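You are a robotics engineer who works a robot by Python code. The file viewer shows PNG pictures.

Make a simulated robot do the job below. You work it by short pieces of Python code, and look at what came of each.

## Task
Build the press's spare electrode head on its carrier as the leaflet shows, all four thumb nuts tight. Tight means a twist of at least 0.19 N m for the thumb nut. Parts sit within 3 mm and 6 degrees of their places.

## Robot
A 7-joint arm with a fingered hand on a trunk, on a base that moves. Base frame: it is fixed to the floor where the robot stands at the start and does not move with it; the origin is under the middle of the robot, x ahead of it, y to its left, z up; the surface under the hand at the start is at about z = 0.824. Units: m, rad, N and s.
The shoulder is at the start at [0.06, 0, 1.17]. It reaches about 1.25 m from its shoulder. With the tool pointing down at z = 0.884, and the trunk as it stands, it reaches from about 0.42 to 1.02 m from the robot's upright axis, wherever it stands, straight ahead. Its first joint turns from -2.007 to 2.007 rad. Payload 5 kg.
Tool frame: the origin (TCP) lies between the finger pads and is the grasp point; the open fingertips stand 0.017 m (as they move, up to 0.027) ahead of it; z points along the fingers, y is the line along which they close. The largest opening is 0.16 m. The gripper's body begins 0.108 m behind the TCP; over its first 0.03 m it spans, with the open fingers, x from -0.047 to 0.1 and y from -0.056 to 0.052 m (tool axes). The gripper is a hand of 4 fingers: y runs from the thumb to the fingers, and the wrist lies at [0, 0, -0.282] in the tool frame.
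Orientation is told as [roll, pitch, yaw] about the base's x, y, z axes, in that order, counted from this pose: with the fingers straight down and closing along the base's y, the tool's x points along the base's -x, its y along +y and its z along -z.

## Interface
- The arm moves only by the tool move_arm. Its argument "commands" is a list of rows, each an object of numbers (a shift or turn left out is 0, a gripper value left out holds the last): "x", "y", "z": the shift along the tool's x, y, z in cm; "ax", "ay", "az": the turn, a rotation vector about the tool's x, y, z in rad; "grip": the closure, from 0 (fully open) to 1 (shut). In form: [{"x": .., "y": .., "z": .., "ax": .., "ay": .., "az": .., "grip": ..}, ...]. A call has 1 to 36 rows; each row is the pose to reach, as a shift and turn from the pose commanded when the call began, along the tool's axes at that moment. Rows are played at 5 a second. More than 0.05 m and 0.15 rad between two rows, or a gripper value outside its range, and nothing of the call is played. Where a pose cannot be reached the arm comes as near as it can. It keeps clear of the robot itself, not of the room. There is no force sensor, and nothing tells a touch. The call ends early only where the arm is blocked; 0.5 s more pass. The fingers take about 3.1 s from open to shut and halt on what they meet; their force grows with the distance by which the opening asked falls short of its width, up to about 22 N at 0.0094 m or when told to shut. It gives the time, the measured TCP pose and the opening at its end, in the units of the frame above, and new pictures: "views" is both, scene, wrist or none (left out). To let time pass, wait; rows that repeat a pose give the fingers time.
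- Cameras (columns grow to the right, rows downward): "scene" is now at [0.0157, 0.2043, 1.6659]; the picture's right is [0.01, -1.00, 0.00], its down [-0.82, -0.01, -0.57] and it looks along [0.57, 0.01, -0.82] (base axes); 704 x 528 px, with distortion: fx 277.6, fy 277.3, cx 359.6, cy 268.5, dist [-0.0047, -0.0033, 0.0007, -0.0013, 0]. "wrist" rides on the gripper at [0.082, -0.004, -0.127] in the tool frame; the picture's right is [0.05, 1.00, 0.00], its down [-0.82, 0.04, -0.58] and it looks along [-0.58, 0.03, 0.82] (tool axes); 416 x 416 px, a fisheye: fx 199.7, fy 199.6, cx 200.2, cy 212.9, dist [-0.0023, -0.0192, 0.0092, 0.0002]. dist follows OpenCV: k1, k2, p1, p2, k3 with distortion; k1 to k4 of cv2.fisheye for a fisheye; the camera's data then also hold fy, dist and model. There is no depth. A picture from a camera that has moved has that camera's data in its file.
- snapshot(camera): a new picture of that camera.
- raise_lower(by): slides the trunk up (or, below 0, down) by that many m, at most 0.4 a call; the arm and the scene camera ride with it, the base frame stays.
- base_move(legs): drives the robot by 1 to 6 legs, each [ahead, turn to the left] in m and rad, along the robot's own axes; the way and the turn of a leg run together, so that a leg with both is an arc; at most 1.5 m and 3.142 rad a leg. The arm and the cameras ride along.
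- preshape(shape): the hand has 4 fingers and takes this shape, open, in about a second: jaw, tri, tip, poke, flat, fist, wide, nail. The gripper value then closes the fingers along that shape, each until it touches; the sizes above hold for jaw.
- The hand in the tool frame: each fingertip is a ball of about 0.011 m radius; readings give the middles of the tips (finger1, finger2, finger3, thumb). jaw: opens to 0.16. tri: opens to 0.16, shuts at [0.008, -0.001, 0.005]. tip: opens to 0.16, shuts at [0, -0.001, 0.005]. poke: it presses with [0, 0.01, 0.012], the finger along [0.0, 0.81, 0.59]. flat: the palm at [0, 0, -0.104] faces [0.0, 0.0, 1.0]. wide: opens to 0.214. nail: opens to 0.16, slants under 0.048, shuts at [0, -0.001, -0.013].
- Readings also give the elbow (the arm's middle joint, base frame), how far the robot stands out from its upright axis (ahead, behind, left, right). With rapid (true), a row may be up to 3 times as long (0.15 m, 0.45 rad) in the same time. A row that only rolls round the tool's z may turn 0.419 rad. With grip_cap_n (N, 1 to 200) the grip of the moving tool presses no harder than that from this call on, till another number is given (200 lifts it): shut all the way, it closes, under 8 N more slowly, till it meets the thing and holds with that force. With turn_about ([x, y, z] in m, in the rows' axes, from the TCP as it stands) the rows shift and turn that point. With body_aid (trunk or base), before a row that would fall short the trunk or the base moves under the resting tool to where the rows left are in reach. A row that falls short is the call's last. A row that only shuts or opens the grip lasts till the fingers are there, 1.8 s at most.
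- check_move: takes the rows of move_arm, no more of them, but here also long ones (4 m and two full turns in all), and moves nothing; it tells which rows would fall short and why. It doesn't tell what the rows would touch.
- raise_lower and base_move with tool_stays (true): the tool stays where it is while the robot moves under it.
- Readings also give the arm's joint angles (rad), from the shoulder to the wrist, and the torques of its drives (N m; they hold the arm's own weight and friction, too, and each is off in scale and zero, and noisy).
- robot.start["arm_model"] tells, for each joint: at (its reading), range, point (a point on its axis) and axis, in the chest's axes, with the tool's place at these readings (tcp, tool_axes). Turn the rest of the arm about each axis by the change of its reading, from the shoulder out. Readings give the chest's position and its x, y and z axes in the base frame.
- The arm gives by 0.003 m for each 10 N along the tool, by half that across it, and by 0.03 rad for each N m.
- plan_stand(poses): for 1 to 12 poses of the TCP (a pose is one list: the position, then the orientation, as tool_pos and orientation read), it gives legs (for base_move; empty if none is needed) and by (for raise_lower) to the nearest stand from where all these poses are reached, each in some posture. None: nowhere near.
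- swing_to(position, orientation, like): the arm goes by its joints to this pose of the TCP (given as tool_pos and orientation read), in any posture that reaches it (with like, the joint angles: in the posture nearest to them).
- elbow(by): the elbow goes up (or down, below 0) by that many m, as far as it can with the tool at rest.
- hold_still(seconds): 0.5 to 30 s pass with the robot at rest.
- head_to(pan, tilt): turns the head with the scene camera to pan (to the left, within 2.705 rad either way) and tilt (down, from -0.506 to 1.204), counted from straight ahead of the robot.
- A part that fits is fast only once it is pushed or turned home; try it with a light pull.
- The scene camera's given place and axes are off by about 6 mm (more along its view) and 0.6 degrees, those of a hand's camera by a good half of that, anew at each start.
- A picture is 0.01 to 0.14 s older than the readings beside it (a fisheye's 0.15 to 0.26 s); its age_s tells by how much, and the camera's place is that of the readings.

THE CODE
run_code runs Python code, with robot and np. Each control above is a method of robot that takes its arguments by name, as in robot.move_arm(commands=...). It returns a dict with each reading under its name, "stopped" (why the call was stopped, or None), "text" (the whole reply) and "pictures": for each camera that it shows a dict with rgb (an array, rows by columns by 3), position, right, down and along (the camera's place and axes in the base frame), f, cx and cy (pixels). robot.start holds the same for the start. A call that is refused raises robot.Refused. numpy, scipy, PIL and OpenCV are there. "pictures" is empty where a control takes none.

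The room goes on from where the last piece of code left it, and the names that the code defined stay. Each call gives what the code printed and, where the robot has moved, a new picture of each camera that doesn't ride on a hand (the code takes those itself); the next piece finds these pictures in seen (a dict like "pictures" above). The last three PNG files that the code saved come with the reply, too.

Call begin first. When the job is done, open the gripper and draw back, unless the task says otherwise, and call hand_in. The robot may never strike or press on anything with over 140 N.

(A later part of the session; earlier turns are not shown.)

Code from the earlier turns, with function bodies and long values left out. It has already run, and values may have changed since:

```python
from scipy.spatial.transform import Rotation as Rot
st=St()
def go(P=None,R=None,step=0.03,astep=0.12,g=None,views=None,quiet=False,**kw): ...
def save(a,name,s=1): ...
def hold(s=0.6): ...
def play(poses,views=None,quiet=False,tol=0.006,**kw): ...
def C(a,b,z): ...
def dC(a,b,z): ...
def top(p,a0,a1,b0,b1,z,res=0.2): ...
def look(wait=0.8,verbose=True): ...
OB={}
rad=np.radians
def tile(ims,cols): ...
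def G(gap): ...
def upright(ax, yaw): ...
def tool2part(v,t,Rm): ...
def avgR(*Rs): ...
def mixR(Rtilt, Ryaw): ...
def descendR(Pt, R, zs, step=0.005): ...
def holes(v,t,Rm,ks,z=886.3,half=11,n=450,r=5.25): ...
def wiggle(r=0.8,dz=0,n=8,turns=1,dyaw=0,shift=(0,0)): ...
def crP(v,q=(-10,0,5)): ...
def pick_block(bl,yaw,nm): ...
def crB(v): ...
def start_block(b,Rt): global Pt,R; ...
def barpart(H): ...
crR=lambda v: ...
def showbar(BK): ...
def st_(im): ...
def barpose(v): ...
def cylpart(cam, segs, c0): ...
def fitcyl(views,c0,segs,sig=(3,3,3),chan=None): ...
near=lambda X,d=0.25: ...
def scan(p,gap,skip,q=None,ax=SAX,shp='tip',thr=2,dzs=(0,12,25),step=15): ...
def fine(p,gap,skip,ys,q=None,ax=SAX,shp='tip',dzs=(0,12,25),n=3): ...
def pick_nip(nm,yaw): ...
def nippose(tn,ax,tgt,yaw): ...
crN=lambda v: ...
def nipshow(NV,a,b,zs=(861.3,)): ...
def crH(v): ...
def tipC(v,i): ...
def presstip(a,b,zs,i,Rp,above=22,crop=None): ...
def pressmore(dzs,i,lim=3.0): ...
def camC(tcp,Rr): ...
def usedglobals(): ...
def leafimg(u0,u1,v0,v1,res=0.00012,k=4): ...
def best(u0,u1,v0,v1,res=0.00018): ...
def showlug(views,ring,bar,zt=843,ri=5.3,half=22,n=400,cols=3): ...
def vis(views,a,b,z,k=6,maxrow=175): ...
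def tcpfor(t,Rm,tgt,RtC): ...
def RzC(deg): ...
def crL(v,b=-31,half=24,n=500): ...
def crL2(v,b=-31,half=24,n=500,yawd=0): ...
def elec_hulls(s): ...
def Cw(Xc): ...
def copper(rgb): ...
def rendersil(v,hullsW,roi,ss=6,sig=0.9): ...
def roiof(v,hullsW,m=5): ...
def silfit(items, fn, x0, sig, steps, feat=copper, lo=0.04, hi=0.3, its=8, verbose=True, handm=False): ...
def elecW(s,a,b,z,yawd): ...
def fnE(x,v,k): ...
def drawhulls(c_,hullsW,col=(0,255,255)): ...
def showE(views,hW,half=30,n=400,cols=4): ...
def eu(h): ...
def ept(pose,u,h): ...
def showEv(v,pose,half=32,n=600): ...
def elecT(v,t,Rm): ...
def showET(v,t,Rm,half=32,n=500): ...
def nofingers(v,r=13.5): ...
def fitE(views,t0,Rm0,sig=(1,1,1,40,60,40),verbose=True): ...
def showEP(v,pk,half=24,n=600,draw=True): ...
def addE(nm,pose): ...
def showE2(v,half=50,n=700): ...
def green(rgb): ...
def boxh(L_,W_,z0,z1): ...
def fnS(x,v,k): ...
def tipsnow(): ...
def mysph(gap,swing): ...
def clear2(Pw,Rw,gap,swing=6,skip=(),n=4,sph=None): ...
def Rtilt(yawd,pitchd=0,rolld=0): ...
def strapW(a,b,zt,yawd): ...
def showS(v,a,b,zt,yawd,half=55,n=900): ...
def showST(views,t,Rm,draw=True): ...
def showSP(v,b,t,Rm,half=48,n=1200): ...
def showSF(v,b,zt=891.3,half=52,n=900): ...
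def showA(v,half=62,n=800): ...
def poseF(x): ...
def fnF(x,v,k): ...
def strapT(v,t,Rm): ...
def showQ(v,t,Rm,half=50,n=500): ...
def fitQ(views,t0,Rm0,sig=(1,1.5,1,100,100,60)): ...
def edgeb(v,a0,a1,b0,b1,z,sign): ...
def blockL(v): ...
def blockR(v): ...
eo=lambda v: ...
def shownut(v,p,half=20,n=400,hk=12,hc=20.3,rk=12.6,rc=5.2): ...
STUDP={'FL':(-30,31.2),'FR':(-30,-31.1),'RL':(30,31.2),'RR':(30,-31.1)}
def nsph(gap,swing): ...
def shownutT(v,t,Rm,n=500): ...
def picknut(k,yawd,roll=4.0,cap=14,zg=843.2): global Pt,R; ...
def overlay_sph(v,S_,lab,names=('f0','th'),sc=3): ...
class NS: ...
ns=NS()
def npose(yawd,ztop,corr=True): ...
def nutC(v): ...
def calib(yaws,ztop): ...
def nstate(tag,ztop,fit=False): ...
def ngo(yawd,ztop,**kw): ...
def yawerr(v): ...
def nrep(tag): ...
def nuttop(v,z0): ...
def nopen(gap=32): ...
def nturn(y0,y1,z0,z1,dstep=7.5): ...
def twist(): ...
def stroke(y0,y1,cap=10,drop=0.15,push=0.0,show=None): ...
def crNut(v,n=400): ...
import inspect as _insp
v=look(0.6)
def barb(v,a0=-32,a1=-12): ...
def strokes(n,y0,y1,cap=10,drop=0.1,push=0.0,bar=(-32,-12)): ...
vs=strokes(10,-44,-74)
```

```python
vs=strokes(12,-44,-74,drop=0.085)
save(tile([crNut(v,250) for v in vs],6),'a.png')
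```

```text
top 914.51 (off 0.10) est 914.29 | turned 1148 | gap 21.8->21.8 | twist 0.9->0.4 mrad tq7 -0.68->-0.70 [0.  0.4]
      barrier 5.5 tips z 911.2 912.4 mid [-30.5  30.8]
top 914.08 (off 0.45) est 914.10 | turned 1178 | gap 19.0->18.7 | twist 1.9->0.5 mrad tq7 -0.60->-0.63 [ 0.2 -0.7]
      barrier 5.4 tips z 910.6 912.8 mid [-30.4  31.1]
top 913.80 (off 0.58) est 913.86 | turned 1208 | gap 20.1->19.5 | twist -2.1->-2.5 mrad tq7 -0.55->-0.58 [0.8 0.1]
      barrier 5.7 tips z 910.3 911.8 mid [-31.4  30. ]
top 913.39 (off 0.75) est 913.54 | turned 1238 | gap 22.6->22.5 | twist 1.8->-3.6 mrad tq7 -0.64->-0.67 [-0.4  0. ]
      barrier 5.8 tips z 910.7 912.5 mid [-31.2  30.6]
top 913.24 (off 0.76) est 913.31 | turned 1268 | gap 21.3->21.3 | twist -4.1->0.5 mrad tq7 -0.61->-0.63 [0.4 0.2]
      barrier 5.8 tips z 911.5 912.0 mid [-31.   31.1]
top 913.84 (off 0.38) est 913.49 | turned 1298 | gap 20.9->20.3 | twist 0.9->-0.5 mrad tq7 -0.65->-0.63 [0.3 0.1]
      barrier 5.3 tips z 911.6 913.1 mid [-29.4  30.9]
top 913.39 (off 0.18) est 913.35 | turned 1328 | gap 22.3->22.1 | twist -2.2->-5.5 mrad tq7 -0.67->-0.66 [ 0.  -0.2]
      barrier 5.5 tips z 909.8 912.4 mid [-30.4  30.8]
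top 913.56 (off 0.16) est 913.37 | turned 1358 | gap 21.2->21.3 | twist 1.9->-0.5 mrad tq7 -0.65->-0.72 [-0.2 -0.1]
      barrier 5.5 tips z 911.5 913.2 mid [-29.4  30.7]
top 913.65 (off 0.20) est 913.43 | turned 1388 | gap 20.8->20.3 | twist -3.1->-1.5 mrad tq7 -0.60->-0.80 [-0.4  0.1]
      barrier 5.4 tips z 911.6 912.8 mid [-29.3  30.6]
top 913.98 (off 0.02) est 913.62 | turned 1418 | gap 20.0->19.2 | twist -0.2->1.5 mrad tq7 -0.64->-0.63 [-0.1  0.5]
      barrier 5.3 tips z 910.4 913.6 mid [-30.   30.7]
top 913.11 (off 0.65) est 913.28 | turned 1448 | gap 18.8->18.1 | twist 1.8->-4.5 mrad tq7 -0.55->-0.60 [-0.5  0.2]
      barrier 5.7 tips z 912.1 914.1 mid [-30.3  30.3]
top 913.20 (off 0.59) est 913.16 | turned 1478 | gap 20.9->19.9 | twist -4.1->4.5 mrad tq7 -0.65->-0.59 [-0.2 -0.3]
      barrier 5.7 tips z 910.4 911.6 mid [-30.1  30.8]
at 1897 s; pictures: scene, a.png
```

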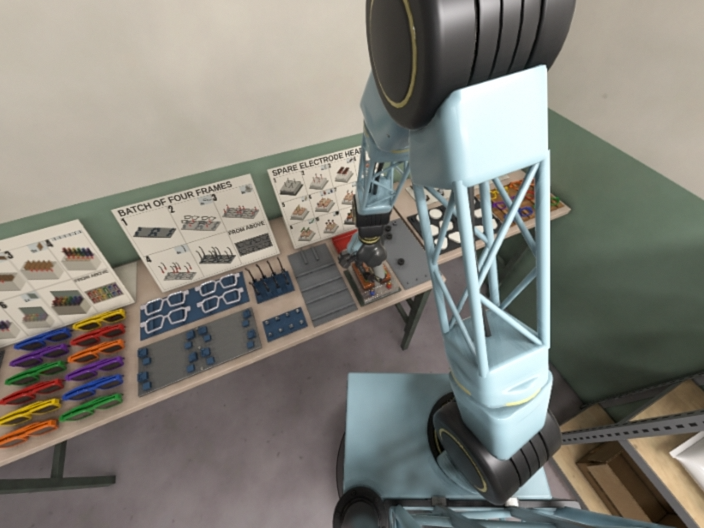

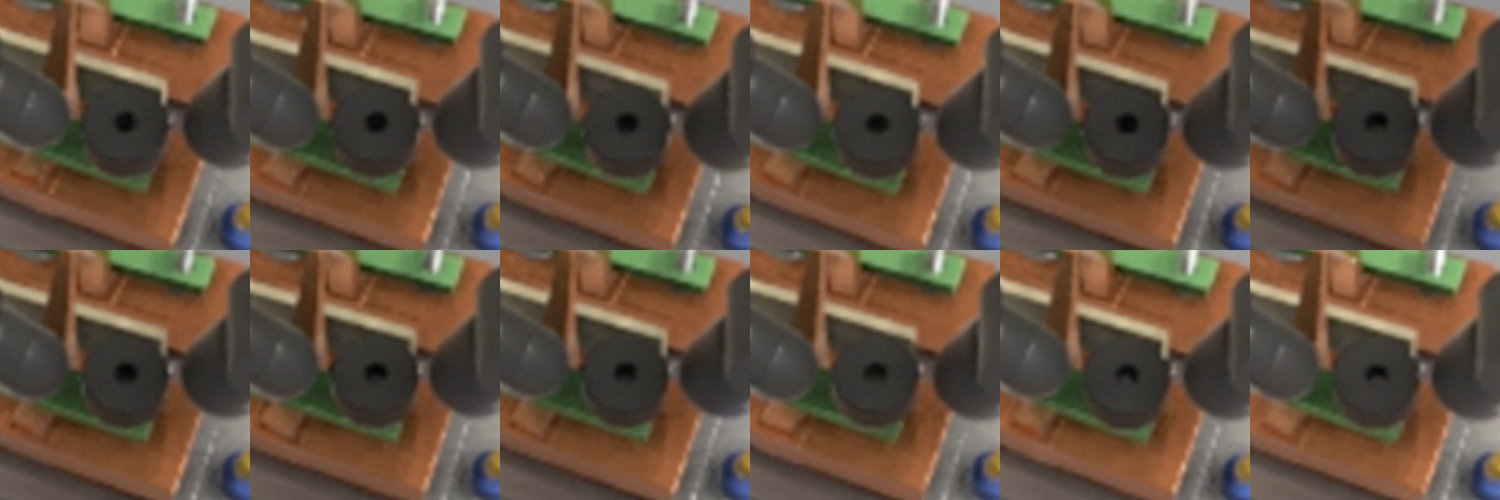

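```python
vs=strokes(8,-45,-73,cap=14,drop=0.08)
save(tile([crNut(v,350) for v in vs],4),'a.png')
```

```text
top 913.55 (off 0.31) est 913.27 | turned 1506 | gap 20.5->20.2 | twist 5.3->3.0 mrad tq7 -0.55->-0.46 [ 0.  -0.4]
      barrier 5.3 tips z 909.6 911.8 mid [-29.7  31.4]
top 913.36 (off 0.21) est 913.24 | turned 1534 | gap 20.6->20.5 | twist 0.3->-1.0 mrad tq7 -0.63->-0.45 [ 0.6 -0.2]
      barrier 5.3 tips z 912.3 912.8 mid [-29.1  31. ]
top 913.29 (off 0.27) est 913.18 | turned 1562 | gap 21.7->20.6 | twist -0.7->6.0 mrad tq7 -0.58->-0.56 [-0.5 -0.8]
      barrier 5.3 tips z 911.3 912.7 mid [-30.2  30.2]
top 913.32 (off 0.20) est 913.17 | turned 1590 | gap 23.0->21.4 | twist 1.3->5.0 mrad tq7 -0.69->-0.48 [-0.1 -0.3]
      barrier 5.4 tips z 911.6 913.0 mid [-30.1  30.3]
top 913.40 (off 0.02) est 913.21 | turned 1618 | gap 22.1->21.3 | twist -0.7->2.0 mrad tq7 -0.61->-0.40 [ 0.  -0.2]
      barrier 5.2 tips z 912.0 913.0 mid [-29.8  31.3]
top 913.41 (off 0.24) est 913.23 | turned 1646 | gap 22.6->21.3 | twist 0.3->4.0 mrad tq7 -0.62->-0.46 [ 0.  -0.3]
      barrier 5.3 tips z 911.2 913.1 mid [-30.5  30.6]
top 913.42 (off 0.32) est 913.24 | turned 1674 | gap 22.1->20.5 | twist -4.7->6.0 mrad tq7 -0.72->-0.50 [0.2 0.3]
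      barrier 5.3 tips z 911.6 912.8 mid [-29.3  31.4]
top 913.48 (off 0.21) est 913.28 | turned 1702 | gap 21.2->20.9 | twist -1.7->9.0 mrad tq7 -0.67->-0.46 [0.1 0. ]
      barrier 5.1 tips z 911.5 913.2 mid [-29.9  31. ]
at 1949 s; pictures: scene, a.png
```

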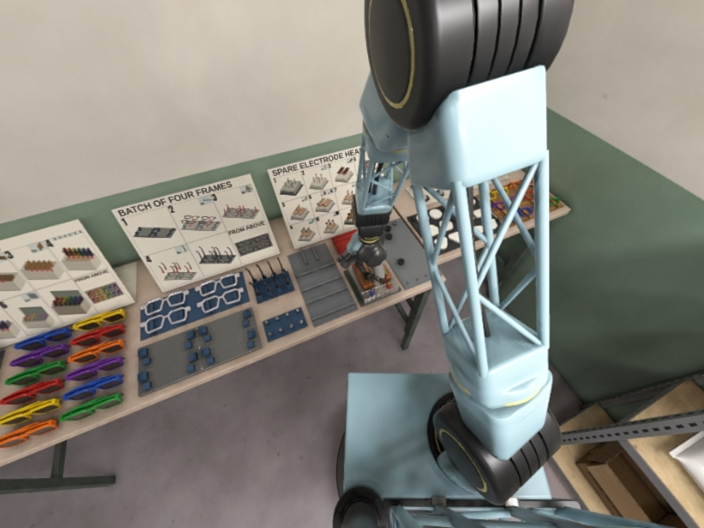

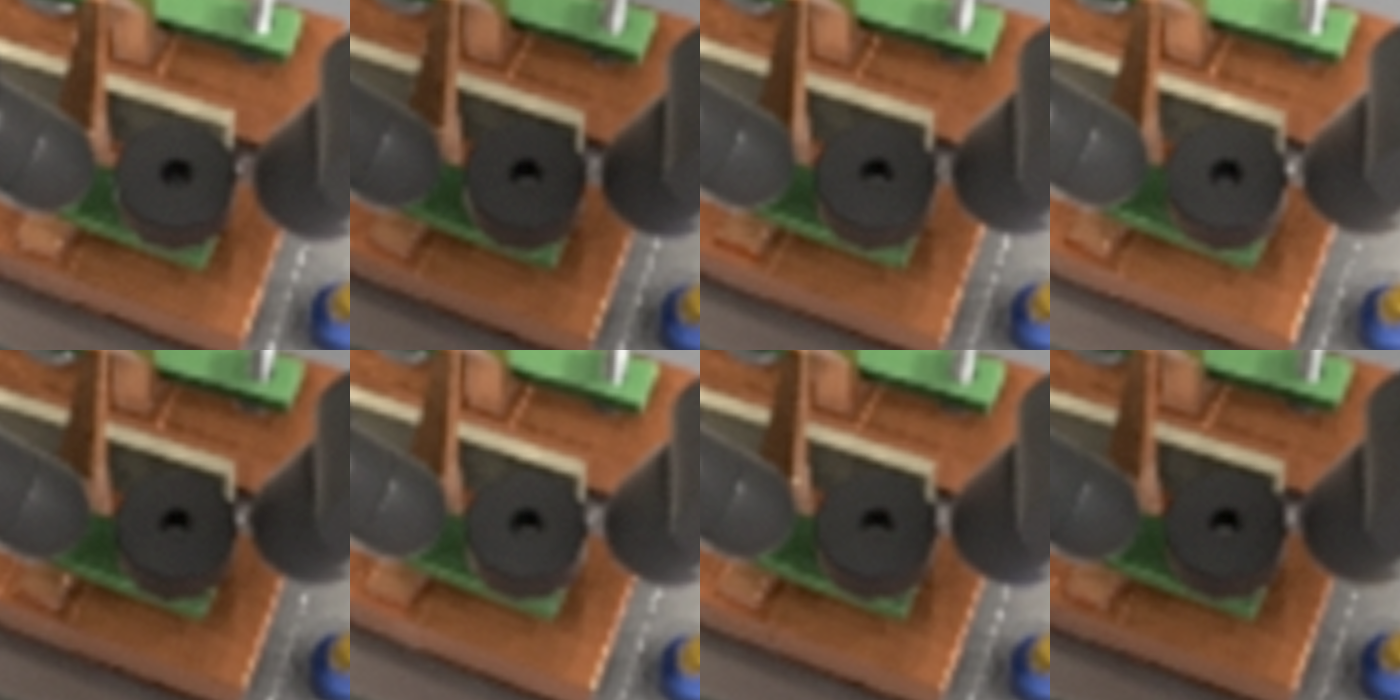

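```python
def tqavg(n=10):
    T=[];W=[];X=[]
    for i in range(n):
        hold(0.5); T.append(st.r['joint torques'][6]); W.append(twist()[0]); tp=np.array(st.r['fingertips']); X.append((tp[1,0]-tp[3,0])*1000)
    return np.array(T),np.array(W),np.array(X)
def ptq(tag,n=10):
    T,W,X=tqavg(n); print(tag,'tq7 %.3f±%.3f'%(T.mean(),T.std()/np.sqrt(n)),'first/last %.2f %.2f'%(T[:n//2].mean(),T[n//2:].mean()),'twist %.1f±%.1f'%(W.mean(),W.std()),'dx %.2f'%X.mean(),'gap %.1f'%(st.r['finger_gap']*1000)); return T.mean()
ptq('held, wound up')
nopen(); ptq('open')
w=look(0.5,verbose=False); print([tipC(w,j).round(1) for j in (1,3)])
ns.t=np.array([-0.1,-0.6,1.5])
for yd in (-48,-60,-70):
    Rr=upright(ns.ax,rad(yd)); Pq=C(*STUDP['FL'],913.3)-Rr@ns.t/1000
    print('   ',yd,[clear2(Pq,Rr,g_,skip=('studFL',),n=2,sph=nsph(g_,6)) for g_ in (31,22)])
```

```text
held, wound up tq7 -0.461±0.012 first/last -0.45 -0.47 twist 8.6±0.5 dx 0.10 gap 20.9
open tq7 -0.643±0.013 first/last -0.65 -0.64 twist 3.0±0.0 dx -0.50 gap 33.1
[array([ -3.9,  39. , 911.6]), array([-56.3,  23.4, 912.7])]
    -48 [[(6.6, 'barrier', 'th'), (8.8, 'strapL', 'f0')], [(5.4, 'barrier', 'th'), (7.4, 'strapL', 'f0')]]
    -60 [[(7.0, 'strapL', 'f0'), (10.1, 'eLp', 'f0')], [(6.5, 'strapL', 'f0'), (9.2, 'barrier', 'th')]]
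    -70 [[(5.8, 'eLp', 'f0'), (6.3, 'strapL', 'f0')], [(5.5, 'eLp', 'f0'), (6.2, 'eLt', 'f0')]]
at 1961 s; pictures: scene
```

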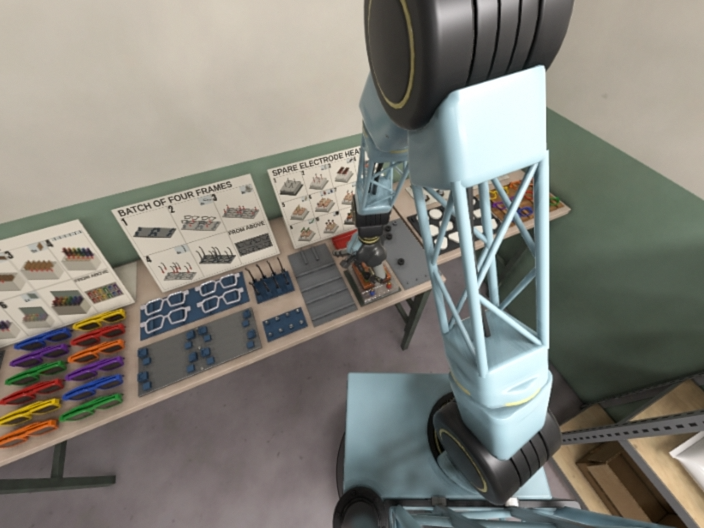

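```python
def tight(y0,y1,cap=200,n=8,ztop=None):
    zt=ns.top if ztop is None else ztop
    nopen(); nturn(ns.yaw,y0,ns.z,zt); hold(0.5)
    play([(st.P,st.R,1.0)]*3,grip_cap_n=cap,quiet=True); g0=st.r['finger_gap']*1000
    nturn(y0,y1,zt,zt,dstep=4)
    T1,W1,X1=tqavg(n); g1=st.r['finger_gap']*1000; w1=look(0.5,verbose=False)
    nopen(); T0,W0,X0=tqavg(n); w=look(0.5,verbose=False); z_,o_=nuttop(w,ns.top)
    print('gap %.1f->%.1f | dT %.3f (first %.2f last %.2f) | by twist %.3f | top %.2f off %.2f | tips z %.1f %.1f'%(g0,g1,T1.mean()-T0.mean(),T1[:n//2].mean()-T0.mean(),T1[n//2:].mean()-T0.mean(),(W1.mean()-W0.mean())/30,z_,o_,tipC(w1,1)[2],tipC(w1,3)[2]))
    return w1,w
ns.top=913.3
ws=[]
for i in range(3):
    ws+=tight(-48,-70); print('barrier',barb(ws[-1]))
save(tile([crNut(v,350) for v in ws],3),'a.png')
```

```text
gap 21.1->20.9 | dT 0.170 (first 0.15 last 0.19) | by twist 0.067 | top 913.57 off 0.08 | tips z 910.1 912.1
barrier 5.2
gap 22.6->21.9 | dT 0.166 (first 0.17 last 0.16) | by twist 0.400 | top 913.80 off 0.06 | tips z 910.8 911.5
barrier 5.1
gap 19.1->18.2 | dT 0.241 (first 0.23 last 0.25) | by twist 0.125 | top 913.50 off 0.08 | tips z 909.2 910.1
barrier 5.3
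at 2010 s; pictures: scene, a.png
```

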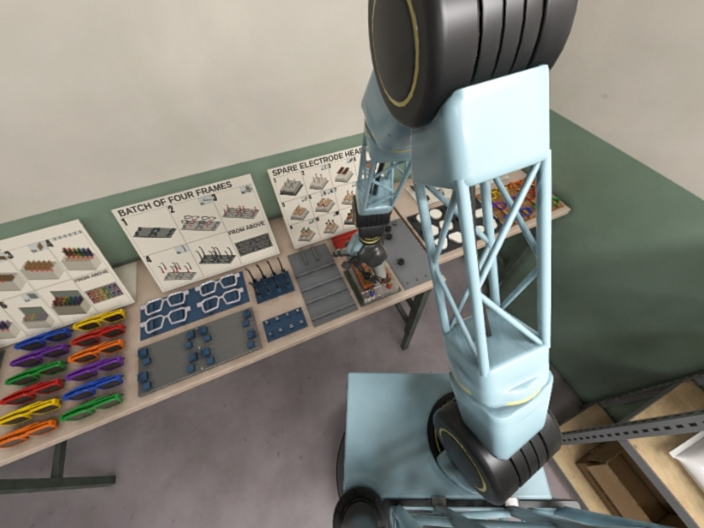

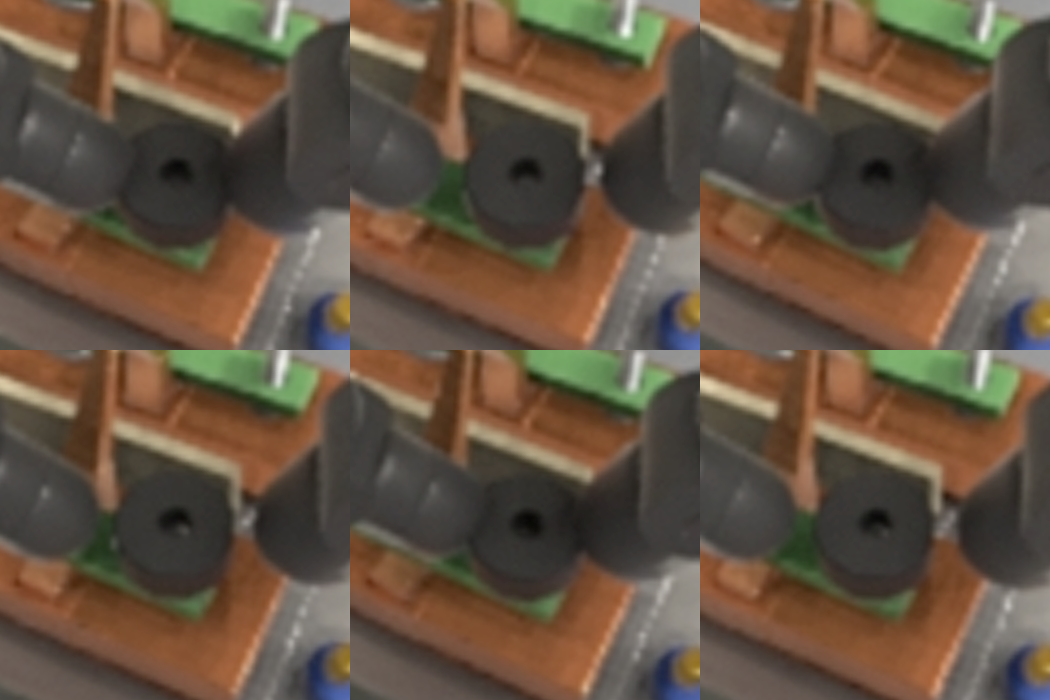

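```python
def knobim(w,z=913.3,res=0.1,h=17):
    aa,bb=STUDP[ns.stud]; return top(w,aa-h,aa+h,bb-h,bb+h,z,res)
def enh(im,lo=15,hi=90): return np.clip((im.astype(float)-lo)/(hi-lo)*255,0,255).astype(np.uint8)
seq=vs[-5:]+[ws[1],ws[3],ws[5]]
save(tile([enh(knobim(w)) for w in seq],4),'a.png')
print(ws[1]['rgb'].shape)
```

```text
(416, 416, 3)
at 2010 s; pictures: a.png
```

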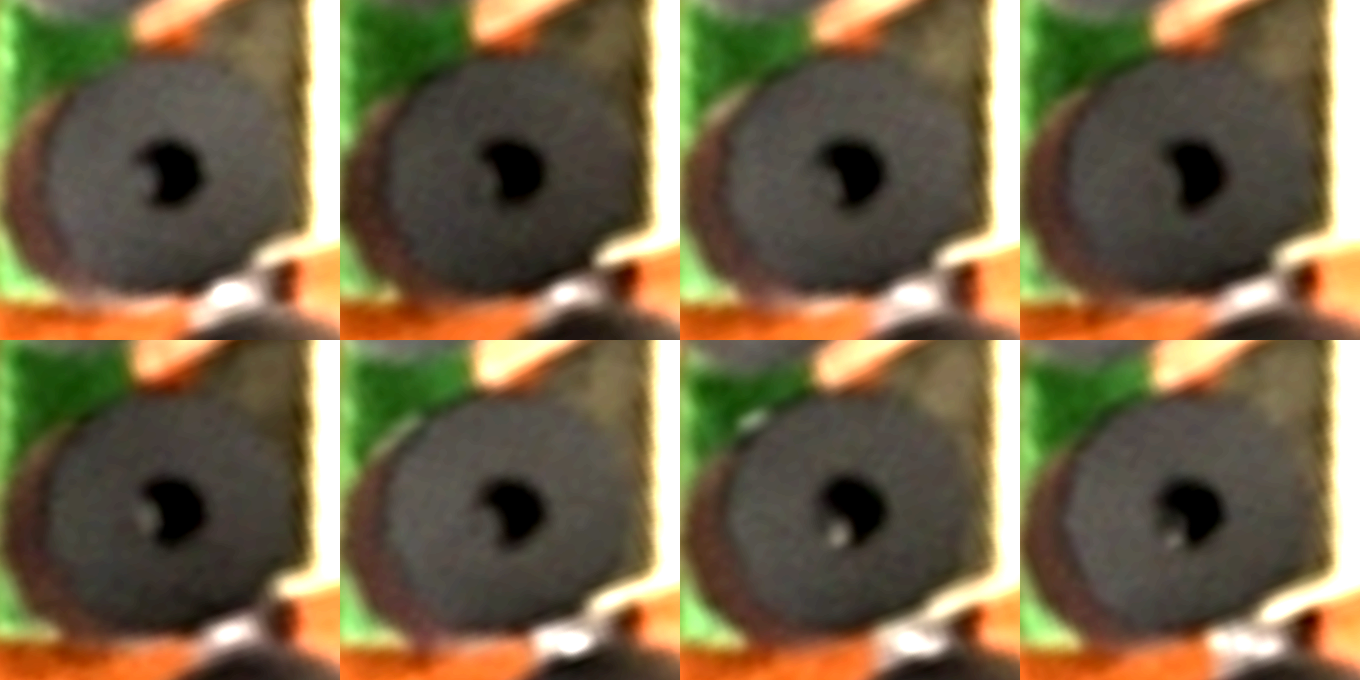

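```python
from scipy import ndimage as ndi_
def outline(w,z,angs,r0=10.3,r1=15.0,ch='lum',cen=None):
    aa,bb=STUDP[ns.stud] if cen is None else cen; h=18; res=0.1
    im=top(w,aa-h,aa+h,bb-h,bb+h,z,res).astype(float)
    L=im.max(2) if ch=='max' else im.mean(2)
    rs=np.arange(r0,r1,0.05); out=[]; con=[]
    for t_ in angs:
        da=rs*np.cos(rad(t_)); db=rs*np.sin(rad(t_))
        pr=ndi_.map_coordinates(L,[(h-da)/res-0.5,(h-db)/res-0.5],order=1)
        g_=np.gradient(ndi_.gaussian_filter1d(pr,4)); i_=np.argmax(np.abs(g_[6:-6]))+6
        sg=np.sign(g_[i_]); wv=np.clip(sg*g_-0.5*abs(g_[i_]),0,None); wv[np.abs(np.arange(len(rs))-i_)>20]=0
        out.append((wv@rs)/wv.sum()); con.append(g_[i_]*20)
    return np.array(out),np.array(con)
import matplotlib
```

```text
Traceback (most recent call last):
  File "code212", line 14, in <module>
    import matplotlib
ModuleNotFoundError: No module named 'matplotlib'
at 2010 s; pictures: none, as the robot has not moved
```

```python
def polar(w,z,a0=20,a1=200,r0=10.5,r1=15.0):
    aa,bb=STUDP[ns.stud]; h=18; res=0.1
    im=top(w,aa-h,aa+h,bb-h,bb+h,z,res).astype(float)
    T_,R_=np.meshgrid(rad(np.arange(a0,a1,0.2)),np.arange(r1,r0,-0.05))
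    return np.stack([ndi_.map_coordinates(im[...,c],[(h-R_*np.cos(T_))/res-0.5,(h-R_*np.sin(T_))/res-0.5],order=1) for c in range(3)],-1)
save(np.vstack([enh(polar(w,902.3),15,140) for w in seq]),'a.png',1.3)
save(np.vstack([enh(polar(w,913.3,-120,170),25,80) for w in seq]),'b.png',1.0)
```

```text
at 2010 s; pictures: a.png, b.png
```

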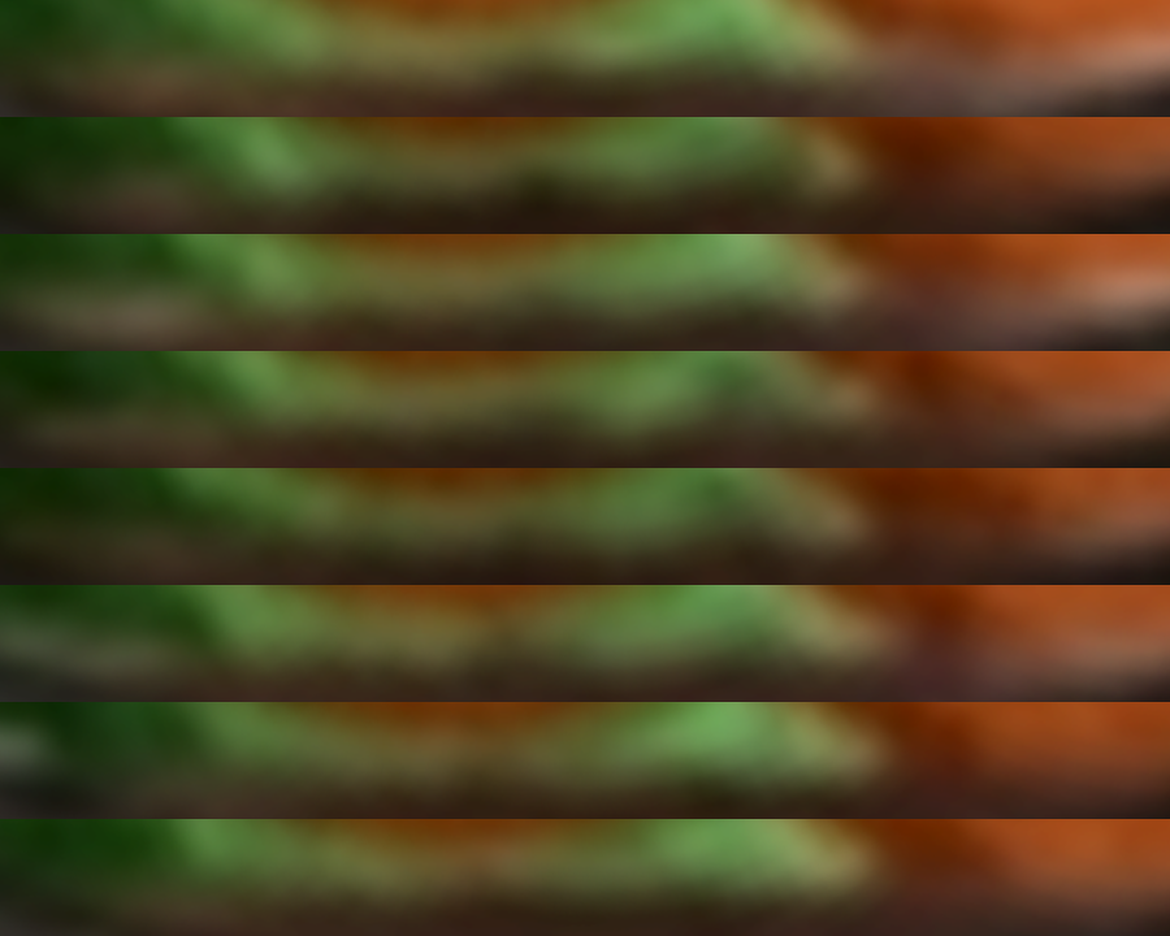

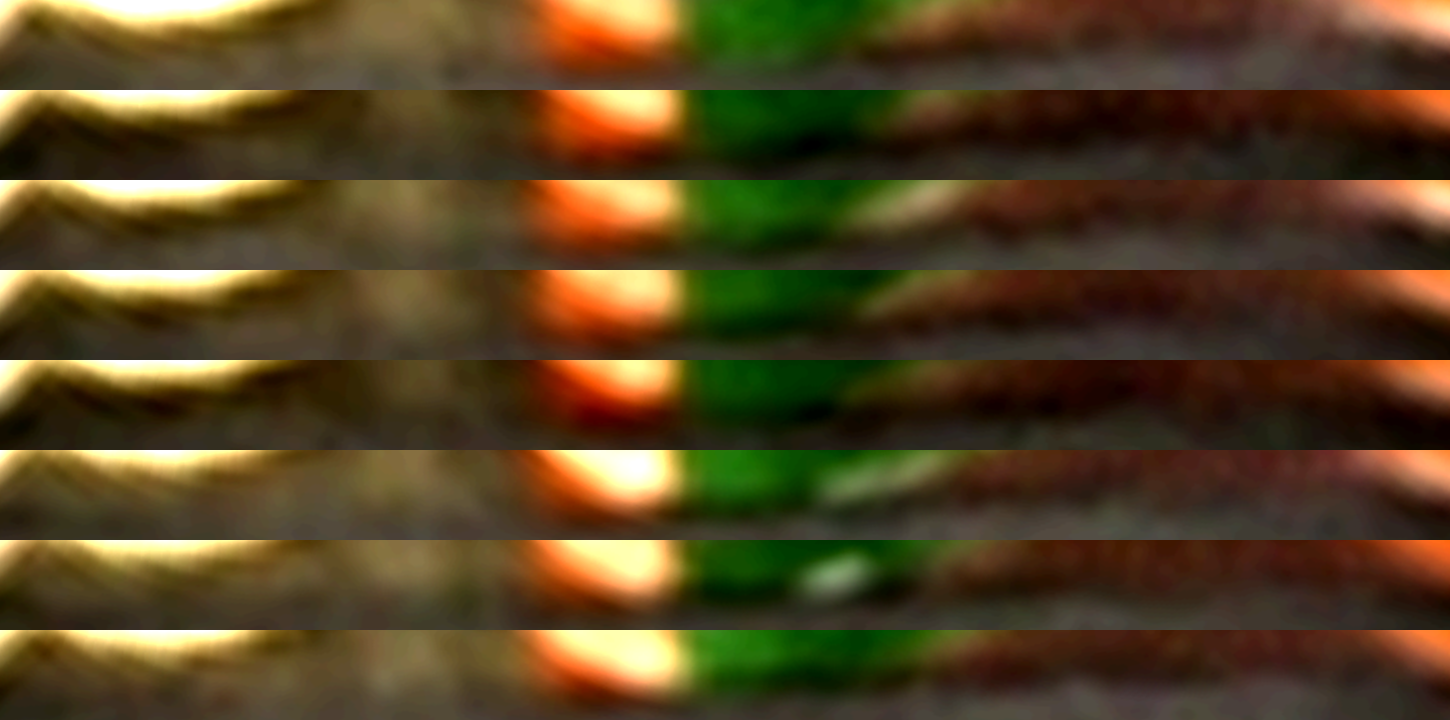

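```python
def ripple(w,n,z=902.3,a0=58,a1=170,ret=False):
    angs=np.arange(a0,a1,2.0); r_,c_=outline(w,z,angs,ch='max')
    t_=rad(angs); A=np.c_[np.ones_like(t_),np.cos(t_),np.sin(t_),np.cos(2*t_),np.sin(2*t_),np.cos(n*t_),np.sin(n*t_)]
    x=np.linalg.lstsq(A,r_,rcond=None)[0]; res=r_-A@x
    return np.hypot(x[-2],x[-1]), (np.degrees(np.arctan2(x[-1],x[-2]))/n)%(360/n), res.std()
seq2=vs+[ws[1],ws[3],ws[5]]
for n in (8,10,12,14,16,20,24):
    o=np.array([ripple(w,n) for w in seq2]); print(n,'amp',o[:,0].round(2),'res %.3f'%o[:,2].mean(),'\n    ph',o[:,1].round(0))
```

```text
8 amp [0.2  0.24 0.05 0.29 0.19 0.08 0.53 0.3  0.24 0.27 0.14] res 0.383 
    ph [29. 36. 41. 40. 37. 41. 44. 40. 43. 40. 45.]
10 amp [0.09 0.06 0.2  0.26 0.19 0.18 0.58 0.44 0.35 0.21 0.1 ] res 0.379 
    ph [14. 15. 27. 27. 26. 28. 27. 24. 28. 23. 28.]
12 amp [0.21 0.16 0.28 0.28 0.37 0.23 0.48 0.47 0.27 0.06 0.05] res 0.370 
    ph [14. 20. 14. 15. 14. 14. 15. 12. 14.  5.  3.]
14 amp [0.26 0.2  0.14 0.03 0.21 0.05 0.13 0.3  0.09 0.23 0.18] res 0.397 
    ph [ 5. 11.  7. 16.  5.  1.  5.  5. 16. 15. 20.]
16 amp [0.15 0.16 0.2  0.16 0.17 0.11 0.02 0.14 0.2  0.06 0.08] res 0.404 
    ph [ 4.  5.  4.  8.  4.  8. 17.  1.  7.  7. 13.]
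20 amp [0.23 0.16 0.14 0.1  0.13 0.08 0.21 0.14 0.07 0.06 0.05] res 0.406 
    ph [15.  0. 16.  2. 16.  3.  6.  3.  3.  7.  8.]
24 amp [0.11 0.14 0.14 0.1  0.12 0.15 0.2  0.28 0.06 0.11 0.12] res 0.404 
    ph [10. 12. 12. 13. 11. 15.  0. 12.  0.  4.  4.]
at 2010 s; pictures: none, as the robot has not moved
```

```python
ns.t=np.array([-0.1,-0.6,-1.0]); ns.ax=np.array([0.003,-0.03,1.0])
for yd in (-50,-54,-60,-66,-70):
    Rr=upright(ns.ax,rad(yd)); Pq=C(*STUDP['FL'],913.3)-Rr@ns.t/1000
    print('   ',yd,[clear2(Pq,Rr,g_,skip=('studFL',),n=3,sph=nsph(g_,6)) for g_ in (31,21)])
print(robot.start['text'][:1500])
print({k:st.r[k] for k in st.r if k not in('pictures','text')})
```

```text
-50 [[(5.8, 'barrier', 'th'), (6.5, 'strapL', 'f0'), (10.2, 'eLf', 'f0')], [(4.4, 'barrier', 'th'), (5.0, 'strapL', 'f0'), (11.0, 'eLf', 'f0')]]
    -54 [[(5.8, 'strapL', 'f0'), (7.4, 'barrier', 'th'), (9.9, 'eLf', 'f0')], [(4.6, 'strapL', 'f0'), (5.8, 'barrier', 'th'), (10.7, 'eLf', 'f0')]]
    -60 [[(4.9, 'strapL', 'f0'), (9.6, 'barrier', 'th'), (9.6, 'eLp', 'f0')], [(4.2, 'strapL', 'f0'), (7.8, 'barrier', 'th'), (8.6, 'eLp', 'f0')]]
    -66 [[(4.3, 'strapL', 'f0'), (6.9, 'eLp', 'f0'), (7.6, 'eLt', 'f0')], [(4.0, 'strapL', 'f0'), (6.4, 'eLp', 'f0'), (7.1, 'eLt', 'f0')]]
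    -70 [[(4.1, 'strapL', 'f0'), (5.2, 'eLp', 'f0'), (5.9, 'eLt', 'f0')], [(3.9, 'strapL', 'f0'), (4.9, 'eLp', 'f0'), (5.6, 'eLt', 'f0')]]
t: 0.0
tool_pos: [0.6282, 0.1169, 1.1087]
orientation: [0.0, 0.0, 0.0]
finger_gap: 0.1598
shape: jaw
fingertips: [[0.0301, 0.0904, 0.0067], [0.0001, 0.0898, 0.0073], [-0.0301, 0.0901, 0.0069], [-0.0002, -0.0916, 0.0043]]
joint angles: [0.065, 0.307, 0.316, 1.925, -0.119, 0.927, -1.26]
joint torques: [0.88, -26.28, 2.37, -14.31, 0.18, -0.44, -0.65]
elbow: [0.2516, 0.0004, 1.6325]
trunk travel left (down, up): [-0.525, 0.465]
robot x, y, heading: [-0.0012, 0.0008, 0.003]
stands out: [0.691, 0.31, 0.35, 0.35]
chest position: [-0.0007, -0.0, 1.1701]
chest axes: [[1.0, 0.0, -0.0001], [0.0, 1.0, -0.0001], [0.0001, 0.0001, 1.0]]
head pan, tilt: [0.012, 0.958]
{'stopped': None, 't': 2010.5, 'tool_pos': [0.5217, 0.1897, 0.916], 'orientation': [0.022, -0.003, -0.784], 'finger_gap': 0.0333, 'shape': 'tip', 'fingertips': [[0.0308, 0.1257, -0.0148], [0.0002, 0.027, 0.0064], [-0.0298, 0.1247, -0.015], [-0.0002, -0.0285, 0.004]], 'joint angles': [-0.557, 0.469, -0.195, 2.248, 0.23, 0.422, -0.613], 'joint torques': [0.93, -27.58, -0.95, -8.96, 0.15, -0.41, -0.55], 'elbow': [0.2891, 0.1314, 1.5972], 'trunk travel left (down, up)': [-0.525, 0.465], 'robot x, y, heading': [-0.0012, 0.0007, 0.003], 'stands out': [0.65, 0.31, 0.35, 0.35], 'chest position': [0.0005, 0.0, 1.1711], 'chest axes': [[1.0, 0.0, -0.0001], [0.0, 1.0, -0.0002], [0.0001, 0.0002, 1.0]], 'head pan, tilt': [0.012, 0.958]}
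at 2010 s; pictures: none, as the robot has not moved
```

```python
ns.t=np.array([-0.1,-0.6,-0.3]); ns.top=913.3
ws2=[]
for i in range(3):
    ws2+=tight(-53,-67); print('barrier',barb(ws2[-1]))
save(tile([crNut(v,350) for v in ws2],3),'a.png')
```

```text
gap 21.7->21.6 | dT 0.176 (first 0.16 last 0.19) | by twist 0.204 | top 913.41 off 0.25 | tips z 907.4 910.7
barrier 5.2
gap 22.3->21.8 | dT 0.194 (first 0.20 last 0.19) | by twist 0.100 | top 912.89 off 0.48 | tips z 909.6 909.1
barrier 5.7
gap 22.6->21.9 | dT 0.174 (first 0.16 last 0.19) | by twist 0.100 | top 913.20 off 0.21 | tips z 909.0 910.2
barrier 5.3
at 2059 s; pictures: scene, a.png
```

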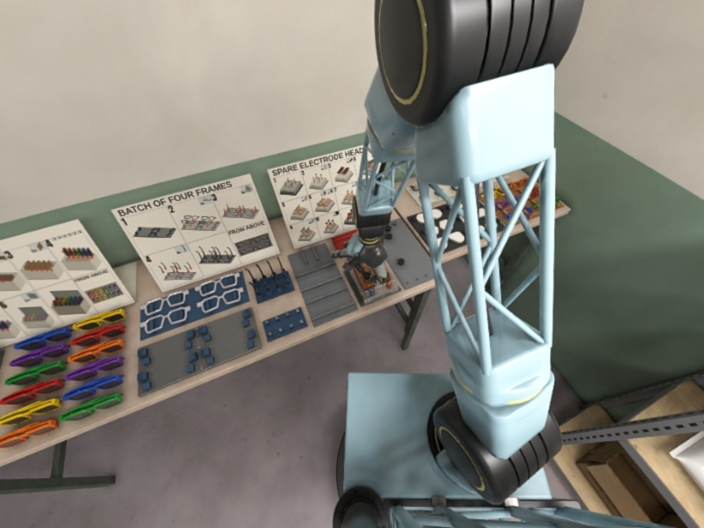

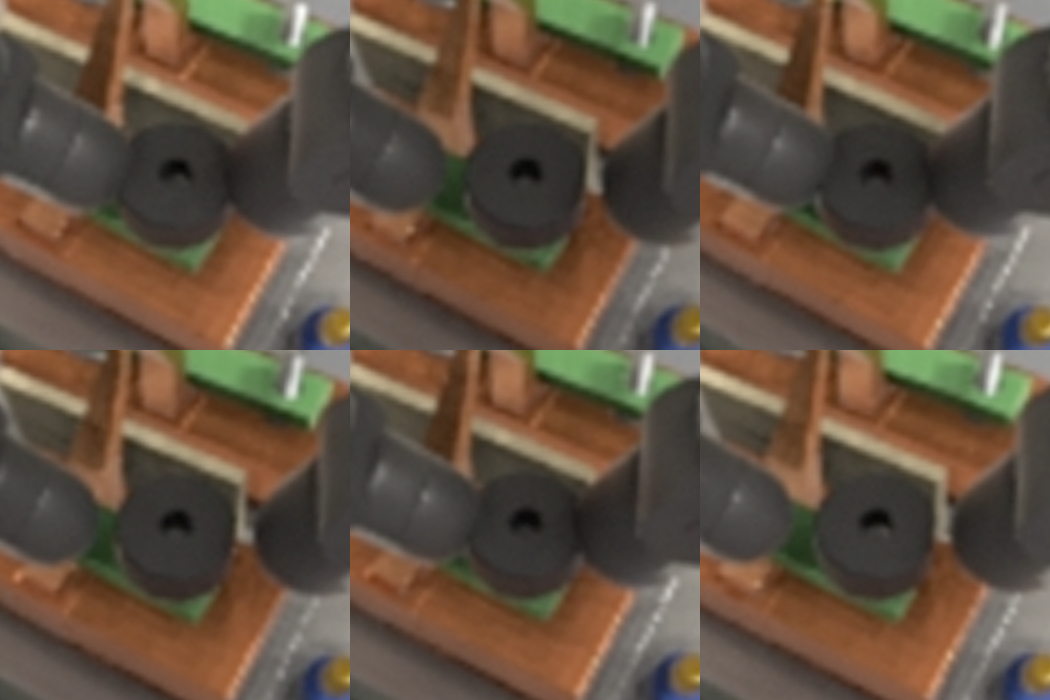

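```python
ns.t=np.array([-0.1,-0.6,0.5])
for cap in (4,7,10,16,21):
    print('cap',cap,end=' '); w1,w=tight(-52,-68,cap=cap,n=8)
print(barb(w))
```

```text
cap 4 gap 22.5->22.6 | dT 0.021 (first 0.01 last 0.03) | by twist 0.000 | top 913.36 off 0.02 | tips z 909.2 909.9
cap 7 gap 22.1->20.8 | dT 0.061 (first 0.10 last 0.03) | by twist 0.000 | top 913.03 off 0.31 | tips z 909.3 910.5
cap 10 gap 21.0->20.3 | dT 0.167 (first 0.17 last 0.16) | by twist 0.100 | top 912.99 off 0.36 | tips z 909.0 909.7
cap 16 gap 21.2->20.6 | dT 0.178 (first 0.19 last 0.17) | by twist 0.034 | top 913.46 off 0.28 | tips z 909.0 909.4
cap 21 gap 21.3->20.9 | dT 0.156 (first 0.15 last 0.16) | by twist 0.067 | top 912.97 off 0.23 | tips z 909.8 909.6
5.4
at 2137 s; pictures: scene
```

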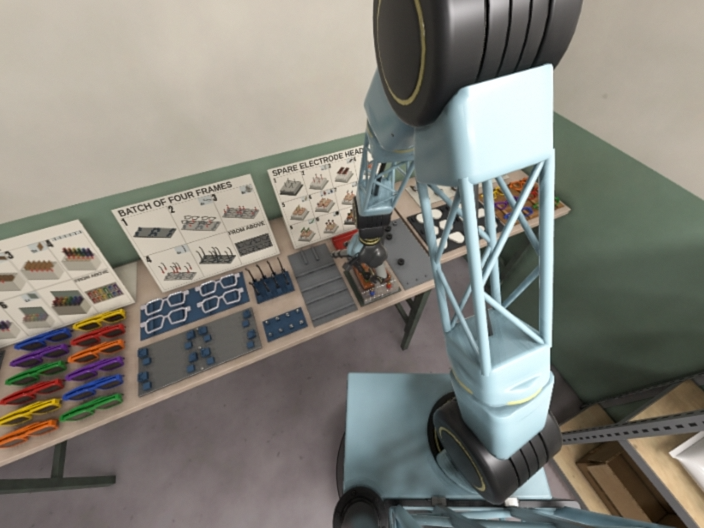

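```python
def logst(tag,n=4):
    T=[];F=[];Gp=[]
    for i in range(n):
        hold(0.5); T.append(st.r['joint torques']); F.append(st.r['fingertips']); Gp.append(st.r['finger_gap'])
    T=np.mean(T,0); F=np.mean(F,0)*1000
    Pm=np.array(st.r['tool_pos']); d=st.R.T@(Pm-st.P)*1000
    print('%-12s gap %s f %s th %s idle %s | d %s | tq %s'%(tag,np.round(np.array(Gp)*1000,1),F[1].round(1),F[3].round(1),F[0].round(0)[1:],d.round(1),T.round(2)[[0,1,2,3,4,5,6]]))
nturn(ns.yaw,-52,ns.z,913.3); logst('open')
for g_ in (24,21,18,15,10):
    play([(st.P,st.R,G(g_))]*3,grip_cap_n=200,quiet=True); logst('ask %d'%g_)
play([(st.P,st.R,1.0)]*3,grip_cap_n=200,quiet=True); logst('shut')
nturn(-52,-68,913.3,913.3,dstep=4); logst('turned',8)
nopen(); logst('open',8)
```

```text
open         gap [31.9 31.9 31.9 31.9] f [ 0.2 26.2  7.3] th [ -0.1 -29.2   4.7] idle [125. -16.] | d [-2.1  1.2 -1.4] | tq [  0.84 -28.01  -0.28  -9.28   0.16  -0.41  -0.6 ]
ask 24       gap [23.6 24.7 24.6 24.2] f [-0.1 22.4  5.8] th [  0.4 -25.1   4.1] idle [122. -13.] | d [-2.1  1.  -1.4] | tq [  0.55 -28.02   0.09  -9.18   0.23  -0.45  -0.63]
ask 21       gap [22.8 22.7 22.7 22.7] f [ 0.1 21.3  5.1] th [ -0.1 -24.2   3.7] idle [107.  -2.] | d [-2.1  1.1 -1.1] | tq [  0.32 -28.5   -0.11  -9.     0.2   -0.34  -0.59]
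ask 18       gap [20.3 20.9 21.  20.9] f [-0.6 21.   6.1] th [ -0.5 -23.4   4.2] idle [96.  5.] | d [-2.2  1.  -1.4] | tq [  0.48 -28.14   0.27  -9.18   0.25  -0.33  -0.57]
ask 15       gap [20.9 20.9 20.9 20.9] f [ 0.2 20.4  5.5] th [ -0.5 -23.4   4.2] idle [94.  4.] | d [-2.4  1.1 -1.1] | tq [  0.09 -28.32   0.4   -9.28   0.34  -0.18  -0.58]
ask 10       gap [20.8 20.8 20.8 20.8] f [ 0.2 20.4  5.5] th [  0.  -21.6   3.9] idle [94.  4.] | d [-2.5  0.9 -0.9] | tq [ -0.47 -28.83   0.77  -9.5    0.47  -0.25  -0.58]
shut         gap [20.8 20.8 20.8 20.8] f [ 0.2 20.4  5.5] th [  0.  -21.6   3.9] idle [94.  4.] | d [-2.5  0.9 -0.9] | tq [ -0.3  -28.53   1.    -9.31   0.47  -0.2   -0.55]
turned       gap [21. 21. 21. 21. 21. 21. 21. 21.] f [-0.7 18.7  6.9] th [  0.  -21.6   3.9] idle [94.  4.] | d [-4.3 -0.1 -0.7] | tq [ -3.31 -28.06   3.71  -8.74   1.23   0.14  -0.39]
open         gap [32.8 32.8 32.8 32.8 32.8 32.8 32.8 32.8] f [-0.3 26.1  4.9] th [  0.  -27.9   4.2] idle [123. -14.] | d [-1.1  1.  -0.8] | tq [  0.86 -27.96  -0.73  -9.27   0.15  -0.45  -0.65]
at 2170 s; pictures: scene
```

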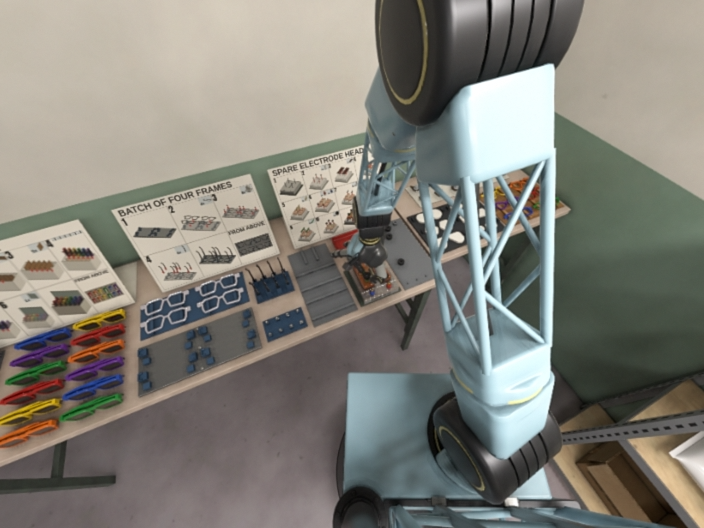

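```python
AM=robot.start['arm_model']; print(AM)
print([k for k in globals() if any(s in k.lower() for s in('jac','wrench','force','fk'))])
```

```text
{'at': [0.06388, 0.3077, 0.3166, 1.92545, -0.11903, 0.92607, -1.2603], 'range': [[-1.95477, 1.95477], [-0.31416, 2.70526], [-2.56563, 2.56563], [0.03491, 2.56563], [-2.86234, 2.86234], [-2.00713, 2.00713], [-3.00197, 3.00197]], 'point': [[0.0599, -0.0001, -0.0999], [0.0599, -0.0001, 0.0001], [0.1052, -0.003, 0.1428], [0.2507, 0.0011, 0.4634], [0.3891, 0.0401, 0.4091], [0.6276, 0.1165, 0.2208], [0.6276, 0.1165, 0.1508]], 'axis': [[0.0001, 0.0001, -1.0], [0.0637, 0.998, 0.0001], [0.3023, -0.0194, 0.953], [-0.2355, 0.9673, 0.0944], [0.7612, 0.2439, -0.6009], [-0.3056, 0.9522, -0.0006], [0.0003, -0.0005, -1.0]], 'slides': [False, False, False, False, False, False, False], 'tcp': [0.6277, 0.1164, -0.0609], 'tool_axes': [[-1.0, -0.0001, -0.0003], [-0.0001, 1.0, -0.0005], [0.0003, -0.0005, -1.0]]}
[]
at 2170 s; pictures: none, as the robot has not moved
```

```python
def armfk(q):
    pts=np.array(AM['point']); axs=np.array(AM['axis']); axs=axs/np.linalg.norm(axs,axis=1)[:,None]; tcp=np.array(AM['tcp']); Rt=np.array(AM['tool_axes']).T.copy()
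    pts=pts.copy(); axs=axs.copy()
    for i in range(7):
        Ri=Rot.from_rotvec(axs[i]*(q[i]-AM['at'][i])).as_matrix()
        for j in range(i+1,7): pts[j]=pts[i]+Ri@(pts[j]-pts[i]); axs[j]=Ri@axs[j]
        tcp=pts[i]+Ri@(tcp-pts[i]); Rt=Ri@Rt
    return pts,axs,tcp,Rt
def wrench(dT,q,pt=(0,-1,5)):
    # outer force (tool axes) and twist about tool z acting on the hand at pt
    pts,axs,tcp,Rt=armfk(q); p_=tcp+Rt@np.array(pt)/1000
    J=np.c_[np.cross(axs,p_-pts)@Rt, axs@Rt[:,2]]
    w_=1/np.array([0.5,0.7,0.5,0.5,0.1,0.1,0.02])
    x=np.linalg.lstsq(J*w_[:,None],-np.array(dT)*w_,rcond=None)[0]
    return x,(J@x+dT)
q_=st.r['joint angles']
o_=np.array([0.86,-27.96,-0.73,-9.27,0.15,-0.45,-0.65]); o2=np.array([0.84,-28.01,-0.28,-9.28,0.16,-0.41,-0.6])
print(wrench(np.array([-3.31,-28.06,3.71,-8.74,1.23,0.14,-0.39])-o_,q_))
q2=list(q_); q2[6]-=0.28
print(wrench(np.array([-0.3,-28.53,1.,-9.31,0.47,-0.2,-0.55])-o2,q2))
def tavg(n=8):
    T=[];F=[]
    for i in range(n): hold(0.5); T.append(st.r['joint torques']); F.append(st.r['fingertips'])
    return np.mean(T,0),np.mean(F,0)*1000,st.R.T@(np.array(st.r['tool_pos'])-st.P)*1000,st.r['finger_gap']*1000
def tight2(y0,y1,sh=(0,0,0),cap=200,n=8,pre=(0,0,0)):
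    zt=ns.top; nopen(); nturn(ns.yaw,y0,ns.z,zt)
    if np.any(pre): go(st.P+st.R@np.array(pre)/1000,st.R,quiet=True)
    hold(0.5)
    play([(st.P,st.R,1.0)]*3,grip_cap_n=cap,quiet=True)
    n_=int(np.ceil(abs(y1-y0)/3.0)); ps=[]
    for k_ in range(1,n_+1):
        Pq,Rr=npose(y0+(y1-y0)*k_/n_,zt); ps.append((Pq+dC(ns.adj[0],ns.adj[1],0)+Rr@(np.array(pre)+np.array(sh)*min(1,1.5*k_/n_))/1000,Rr,st.g))
    play(ps,quiet=True); ns.yaw=y1; ns.z=zt
    T1,F1,d1,g1=tavg(n); q_=st.r['joint angles']
    Pq,Rr=npose(y1,zt); Pq=Pq+dC(ns.adj[0],ns.adj[1],0)
    play([((st.P+Pq)/2,Rr,G(28)),(Pq,Rr,G(32))],quiet=True); nopen()
    T0,F0,d0,g0=tavg(n); x,res=wrench(T1-T0,q_,(0,(F1[1,1]+F1[3,1])/2+1,5))
    print('sh',sh,'pre',pre,'| F',x[:3].round(1),'Mz %.3f'%-x[3],'dT7 %.3f'%(T1-T0)[6],'| d',(d1-d0).round(1),'gap %.1f'%g1,'f',F1[1].round(1),'th',F1[3].round(1))
    return -x[3]
tight2(-50,-68); tight2(-50,-68,sh=(2,0,0)); tight2(-50,-68,sh=(0,2,0)); tight2(-50,-68,sh=(0,-2,0))
w=look(0.5,verbose=False); print(barb(w),nuttop(w,ns.top))
```

```text
(array([-7.6618, -2.9617, -0.5044, -0.25  ]), array([-0.3185, -0.1543,  0.0225,  0.1662, -0.0534, -0.0177,  0.0025]))
(array([-1.9983, -1.3698,  0.9706, -0.0482]), array([ 0.0116, -0.023 , -0.0021,  0.0267,  0.0035, -0.0019, -0.0002]))
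sh (0, 0, 0) pre (0, 0, 0) | F [-7.4 -2.2  4. ] Mz 0.253 dT7 0.268 | d [-3.6  0.3  1. ] gap 22.0 f [-0.4 18.3  5.1] th [  0.6 -23.3   2.8]
sh (2, 0, 0) pre (0, 0, 0) | F [-8.5 -1.9  1.4] Mz 0.252 dT7 0.251 | d [-2.9 -1.1 -0.1] gap 22.4 f [-0.3 20.4  5.1] th [ -0.1 -21.7   3.3]
sh (0, 2, 0) pre (0, 0, 0) | F [-2.4 -6.4  2.1] Mz 0.269 dT7 0.272 | d [-1.6 -2.1  0.6] gap 19.5 f [ 0.3 18.2  6.4] th [ -0.3 -22.    4. ]
sh (0, -2, 0) pre (0, 0, 0) | F [2.  2.  3.3] Mz 0.301 dT7 0.301 | d [ 0.2  0.7 -0. ] gap 19.0 f [ 0.  19.7  6.4] th [ -0.2 -21.8   4.1]
5.5 (np.float64(913.3782745786523), np.float64(0.2971035494635801))
at 2232 s; pictures: scene
```

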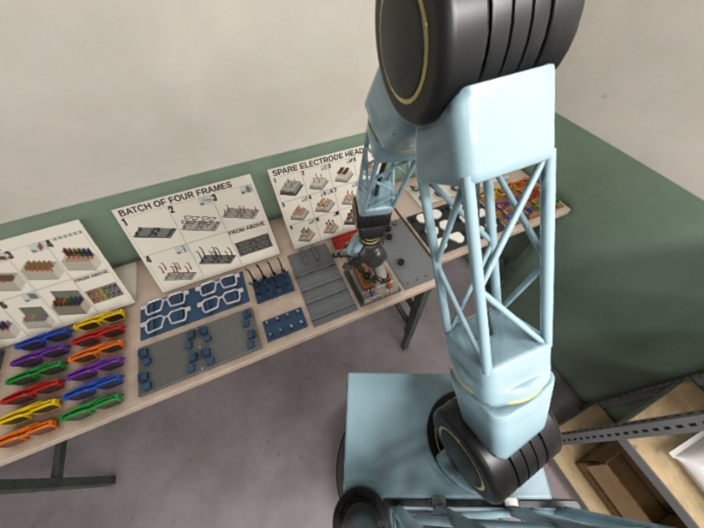

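```python
tight2(-50,-68,sh=(0,-1.5,0))
go(st.P+np.array([0,0,0.06]),st.R,step=0.01,quiet=True)
OB['nutFL']=('cyl',np.array([-30,31.2]),12.7,892,913.4)
w=look(); save(w['rgb'],'a.png',2.5)
```

```text
sh (0, -1.5, 0) pre (0, 0, 0) | F [1.2 2.6 0.4] Mz 0.293 dT7 0.292 | d [-0.3  2.5 -2.4] gap 21.5 f [-0.2 18.6  5.1] th [  0.1 -20.7   3.8]
loc n=7/266 TCP [-27.57  31.32 975.58] sd [0.15 0.13 0.19] -cmd [ 3.83 -0.5   1.69] rot-cmd [3.3 3.9 3.5]
at 2251 s; pictures: scene, a.png
```

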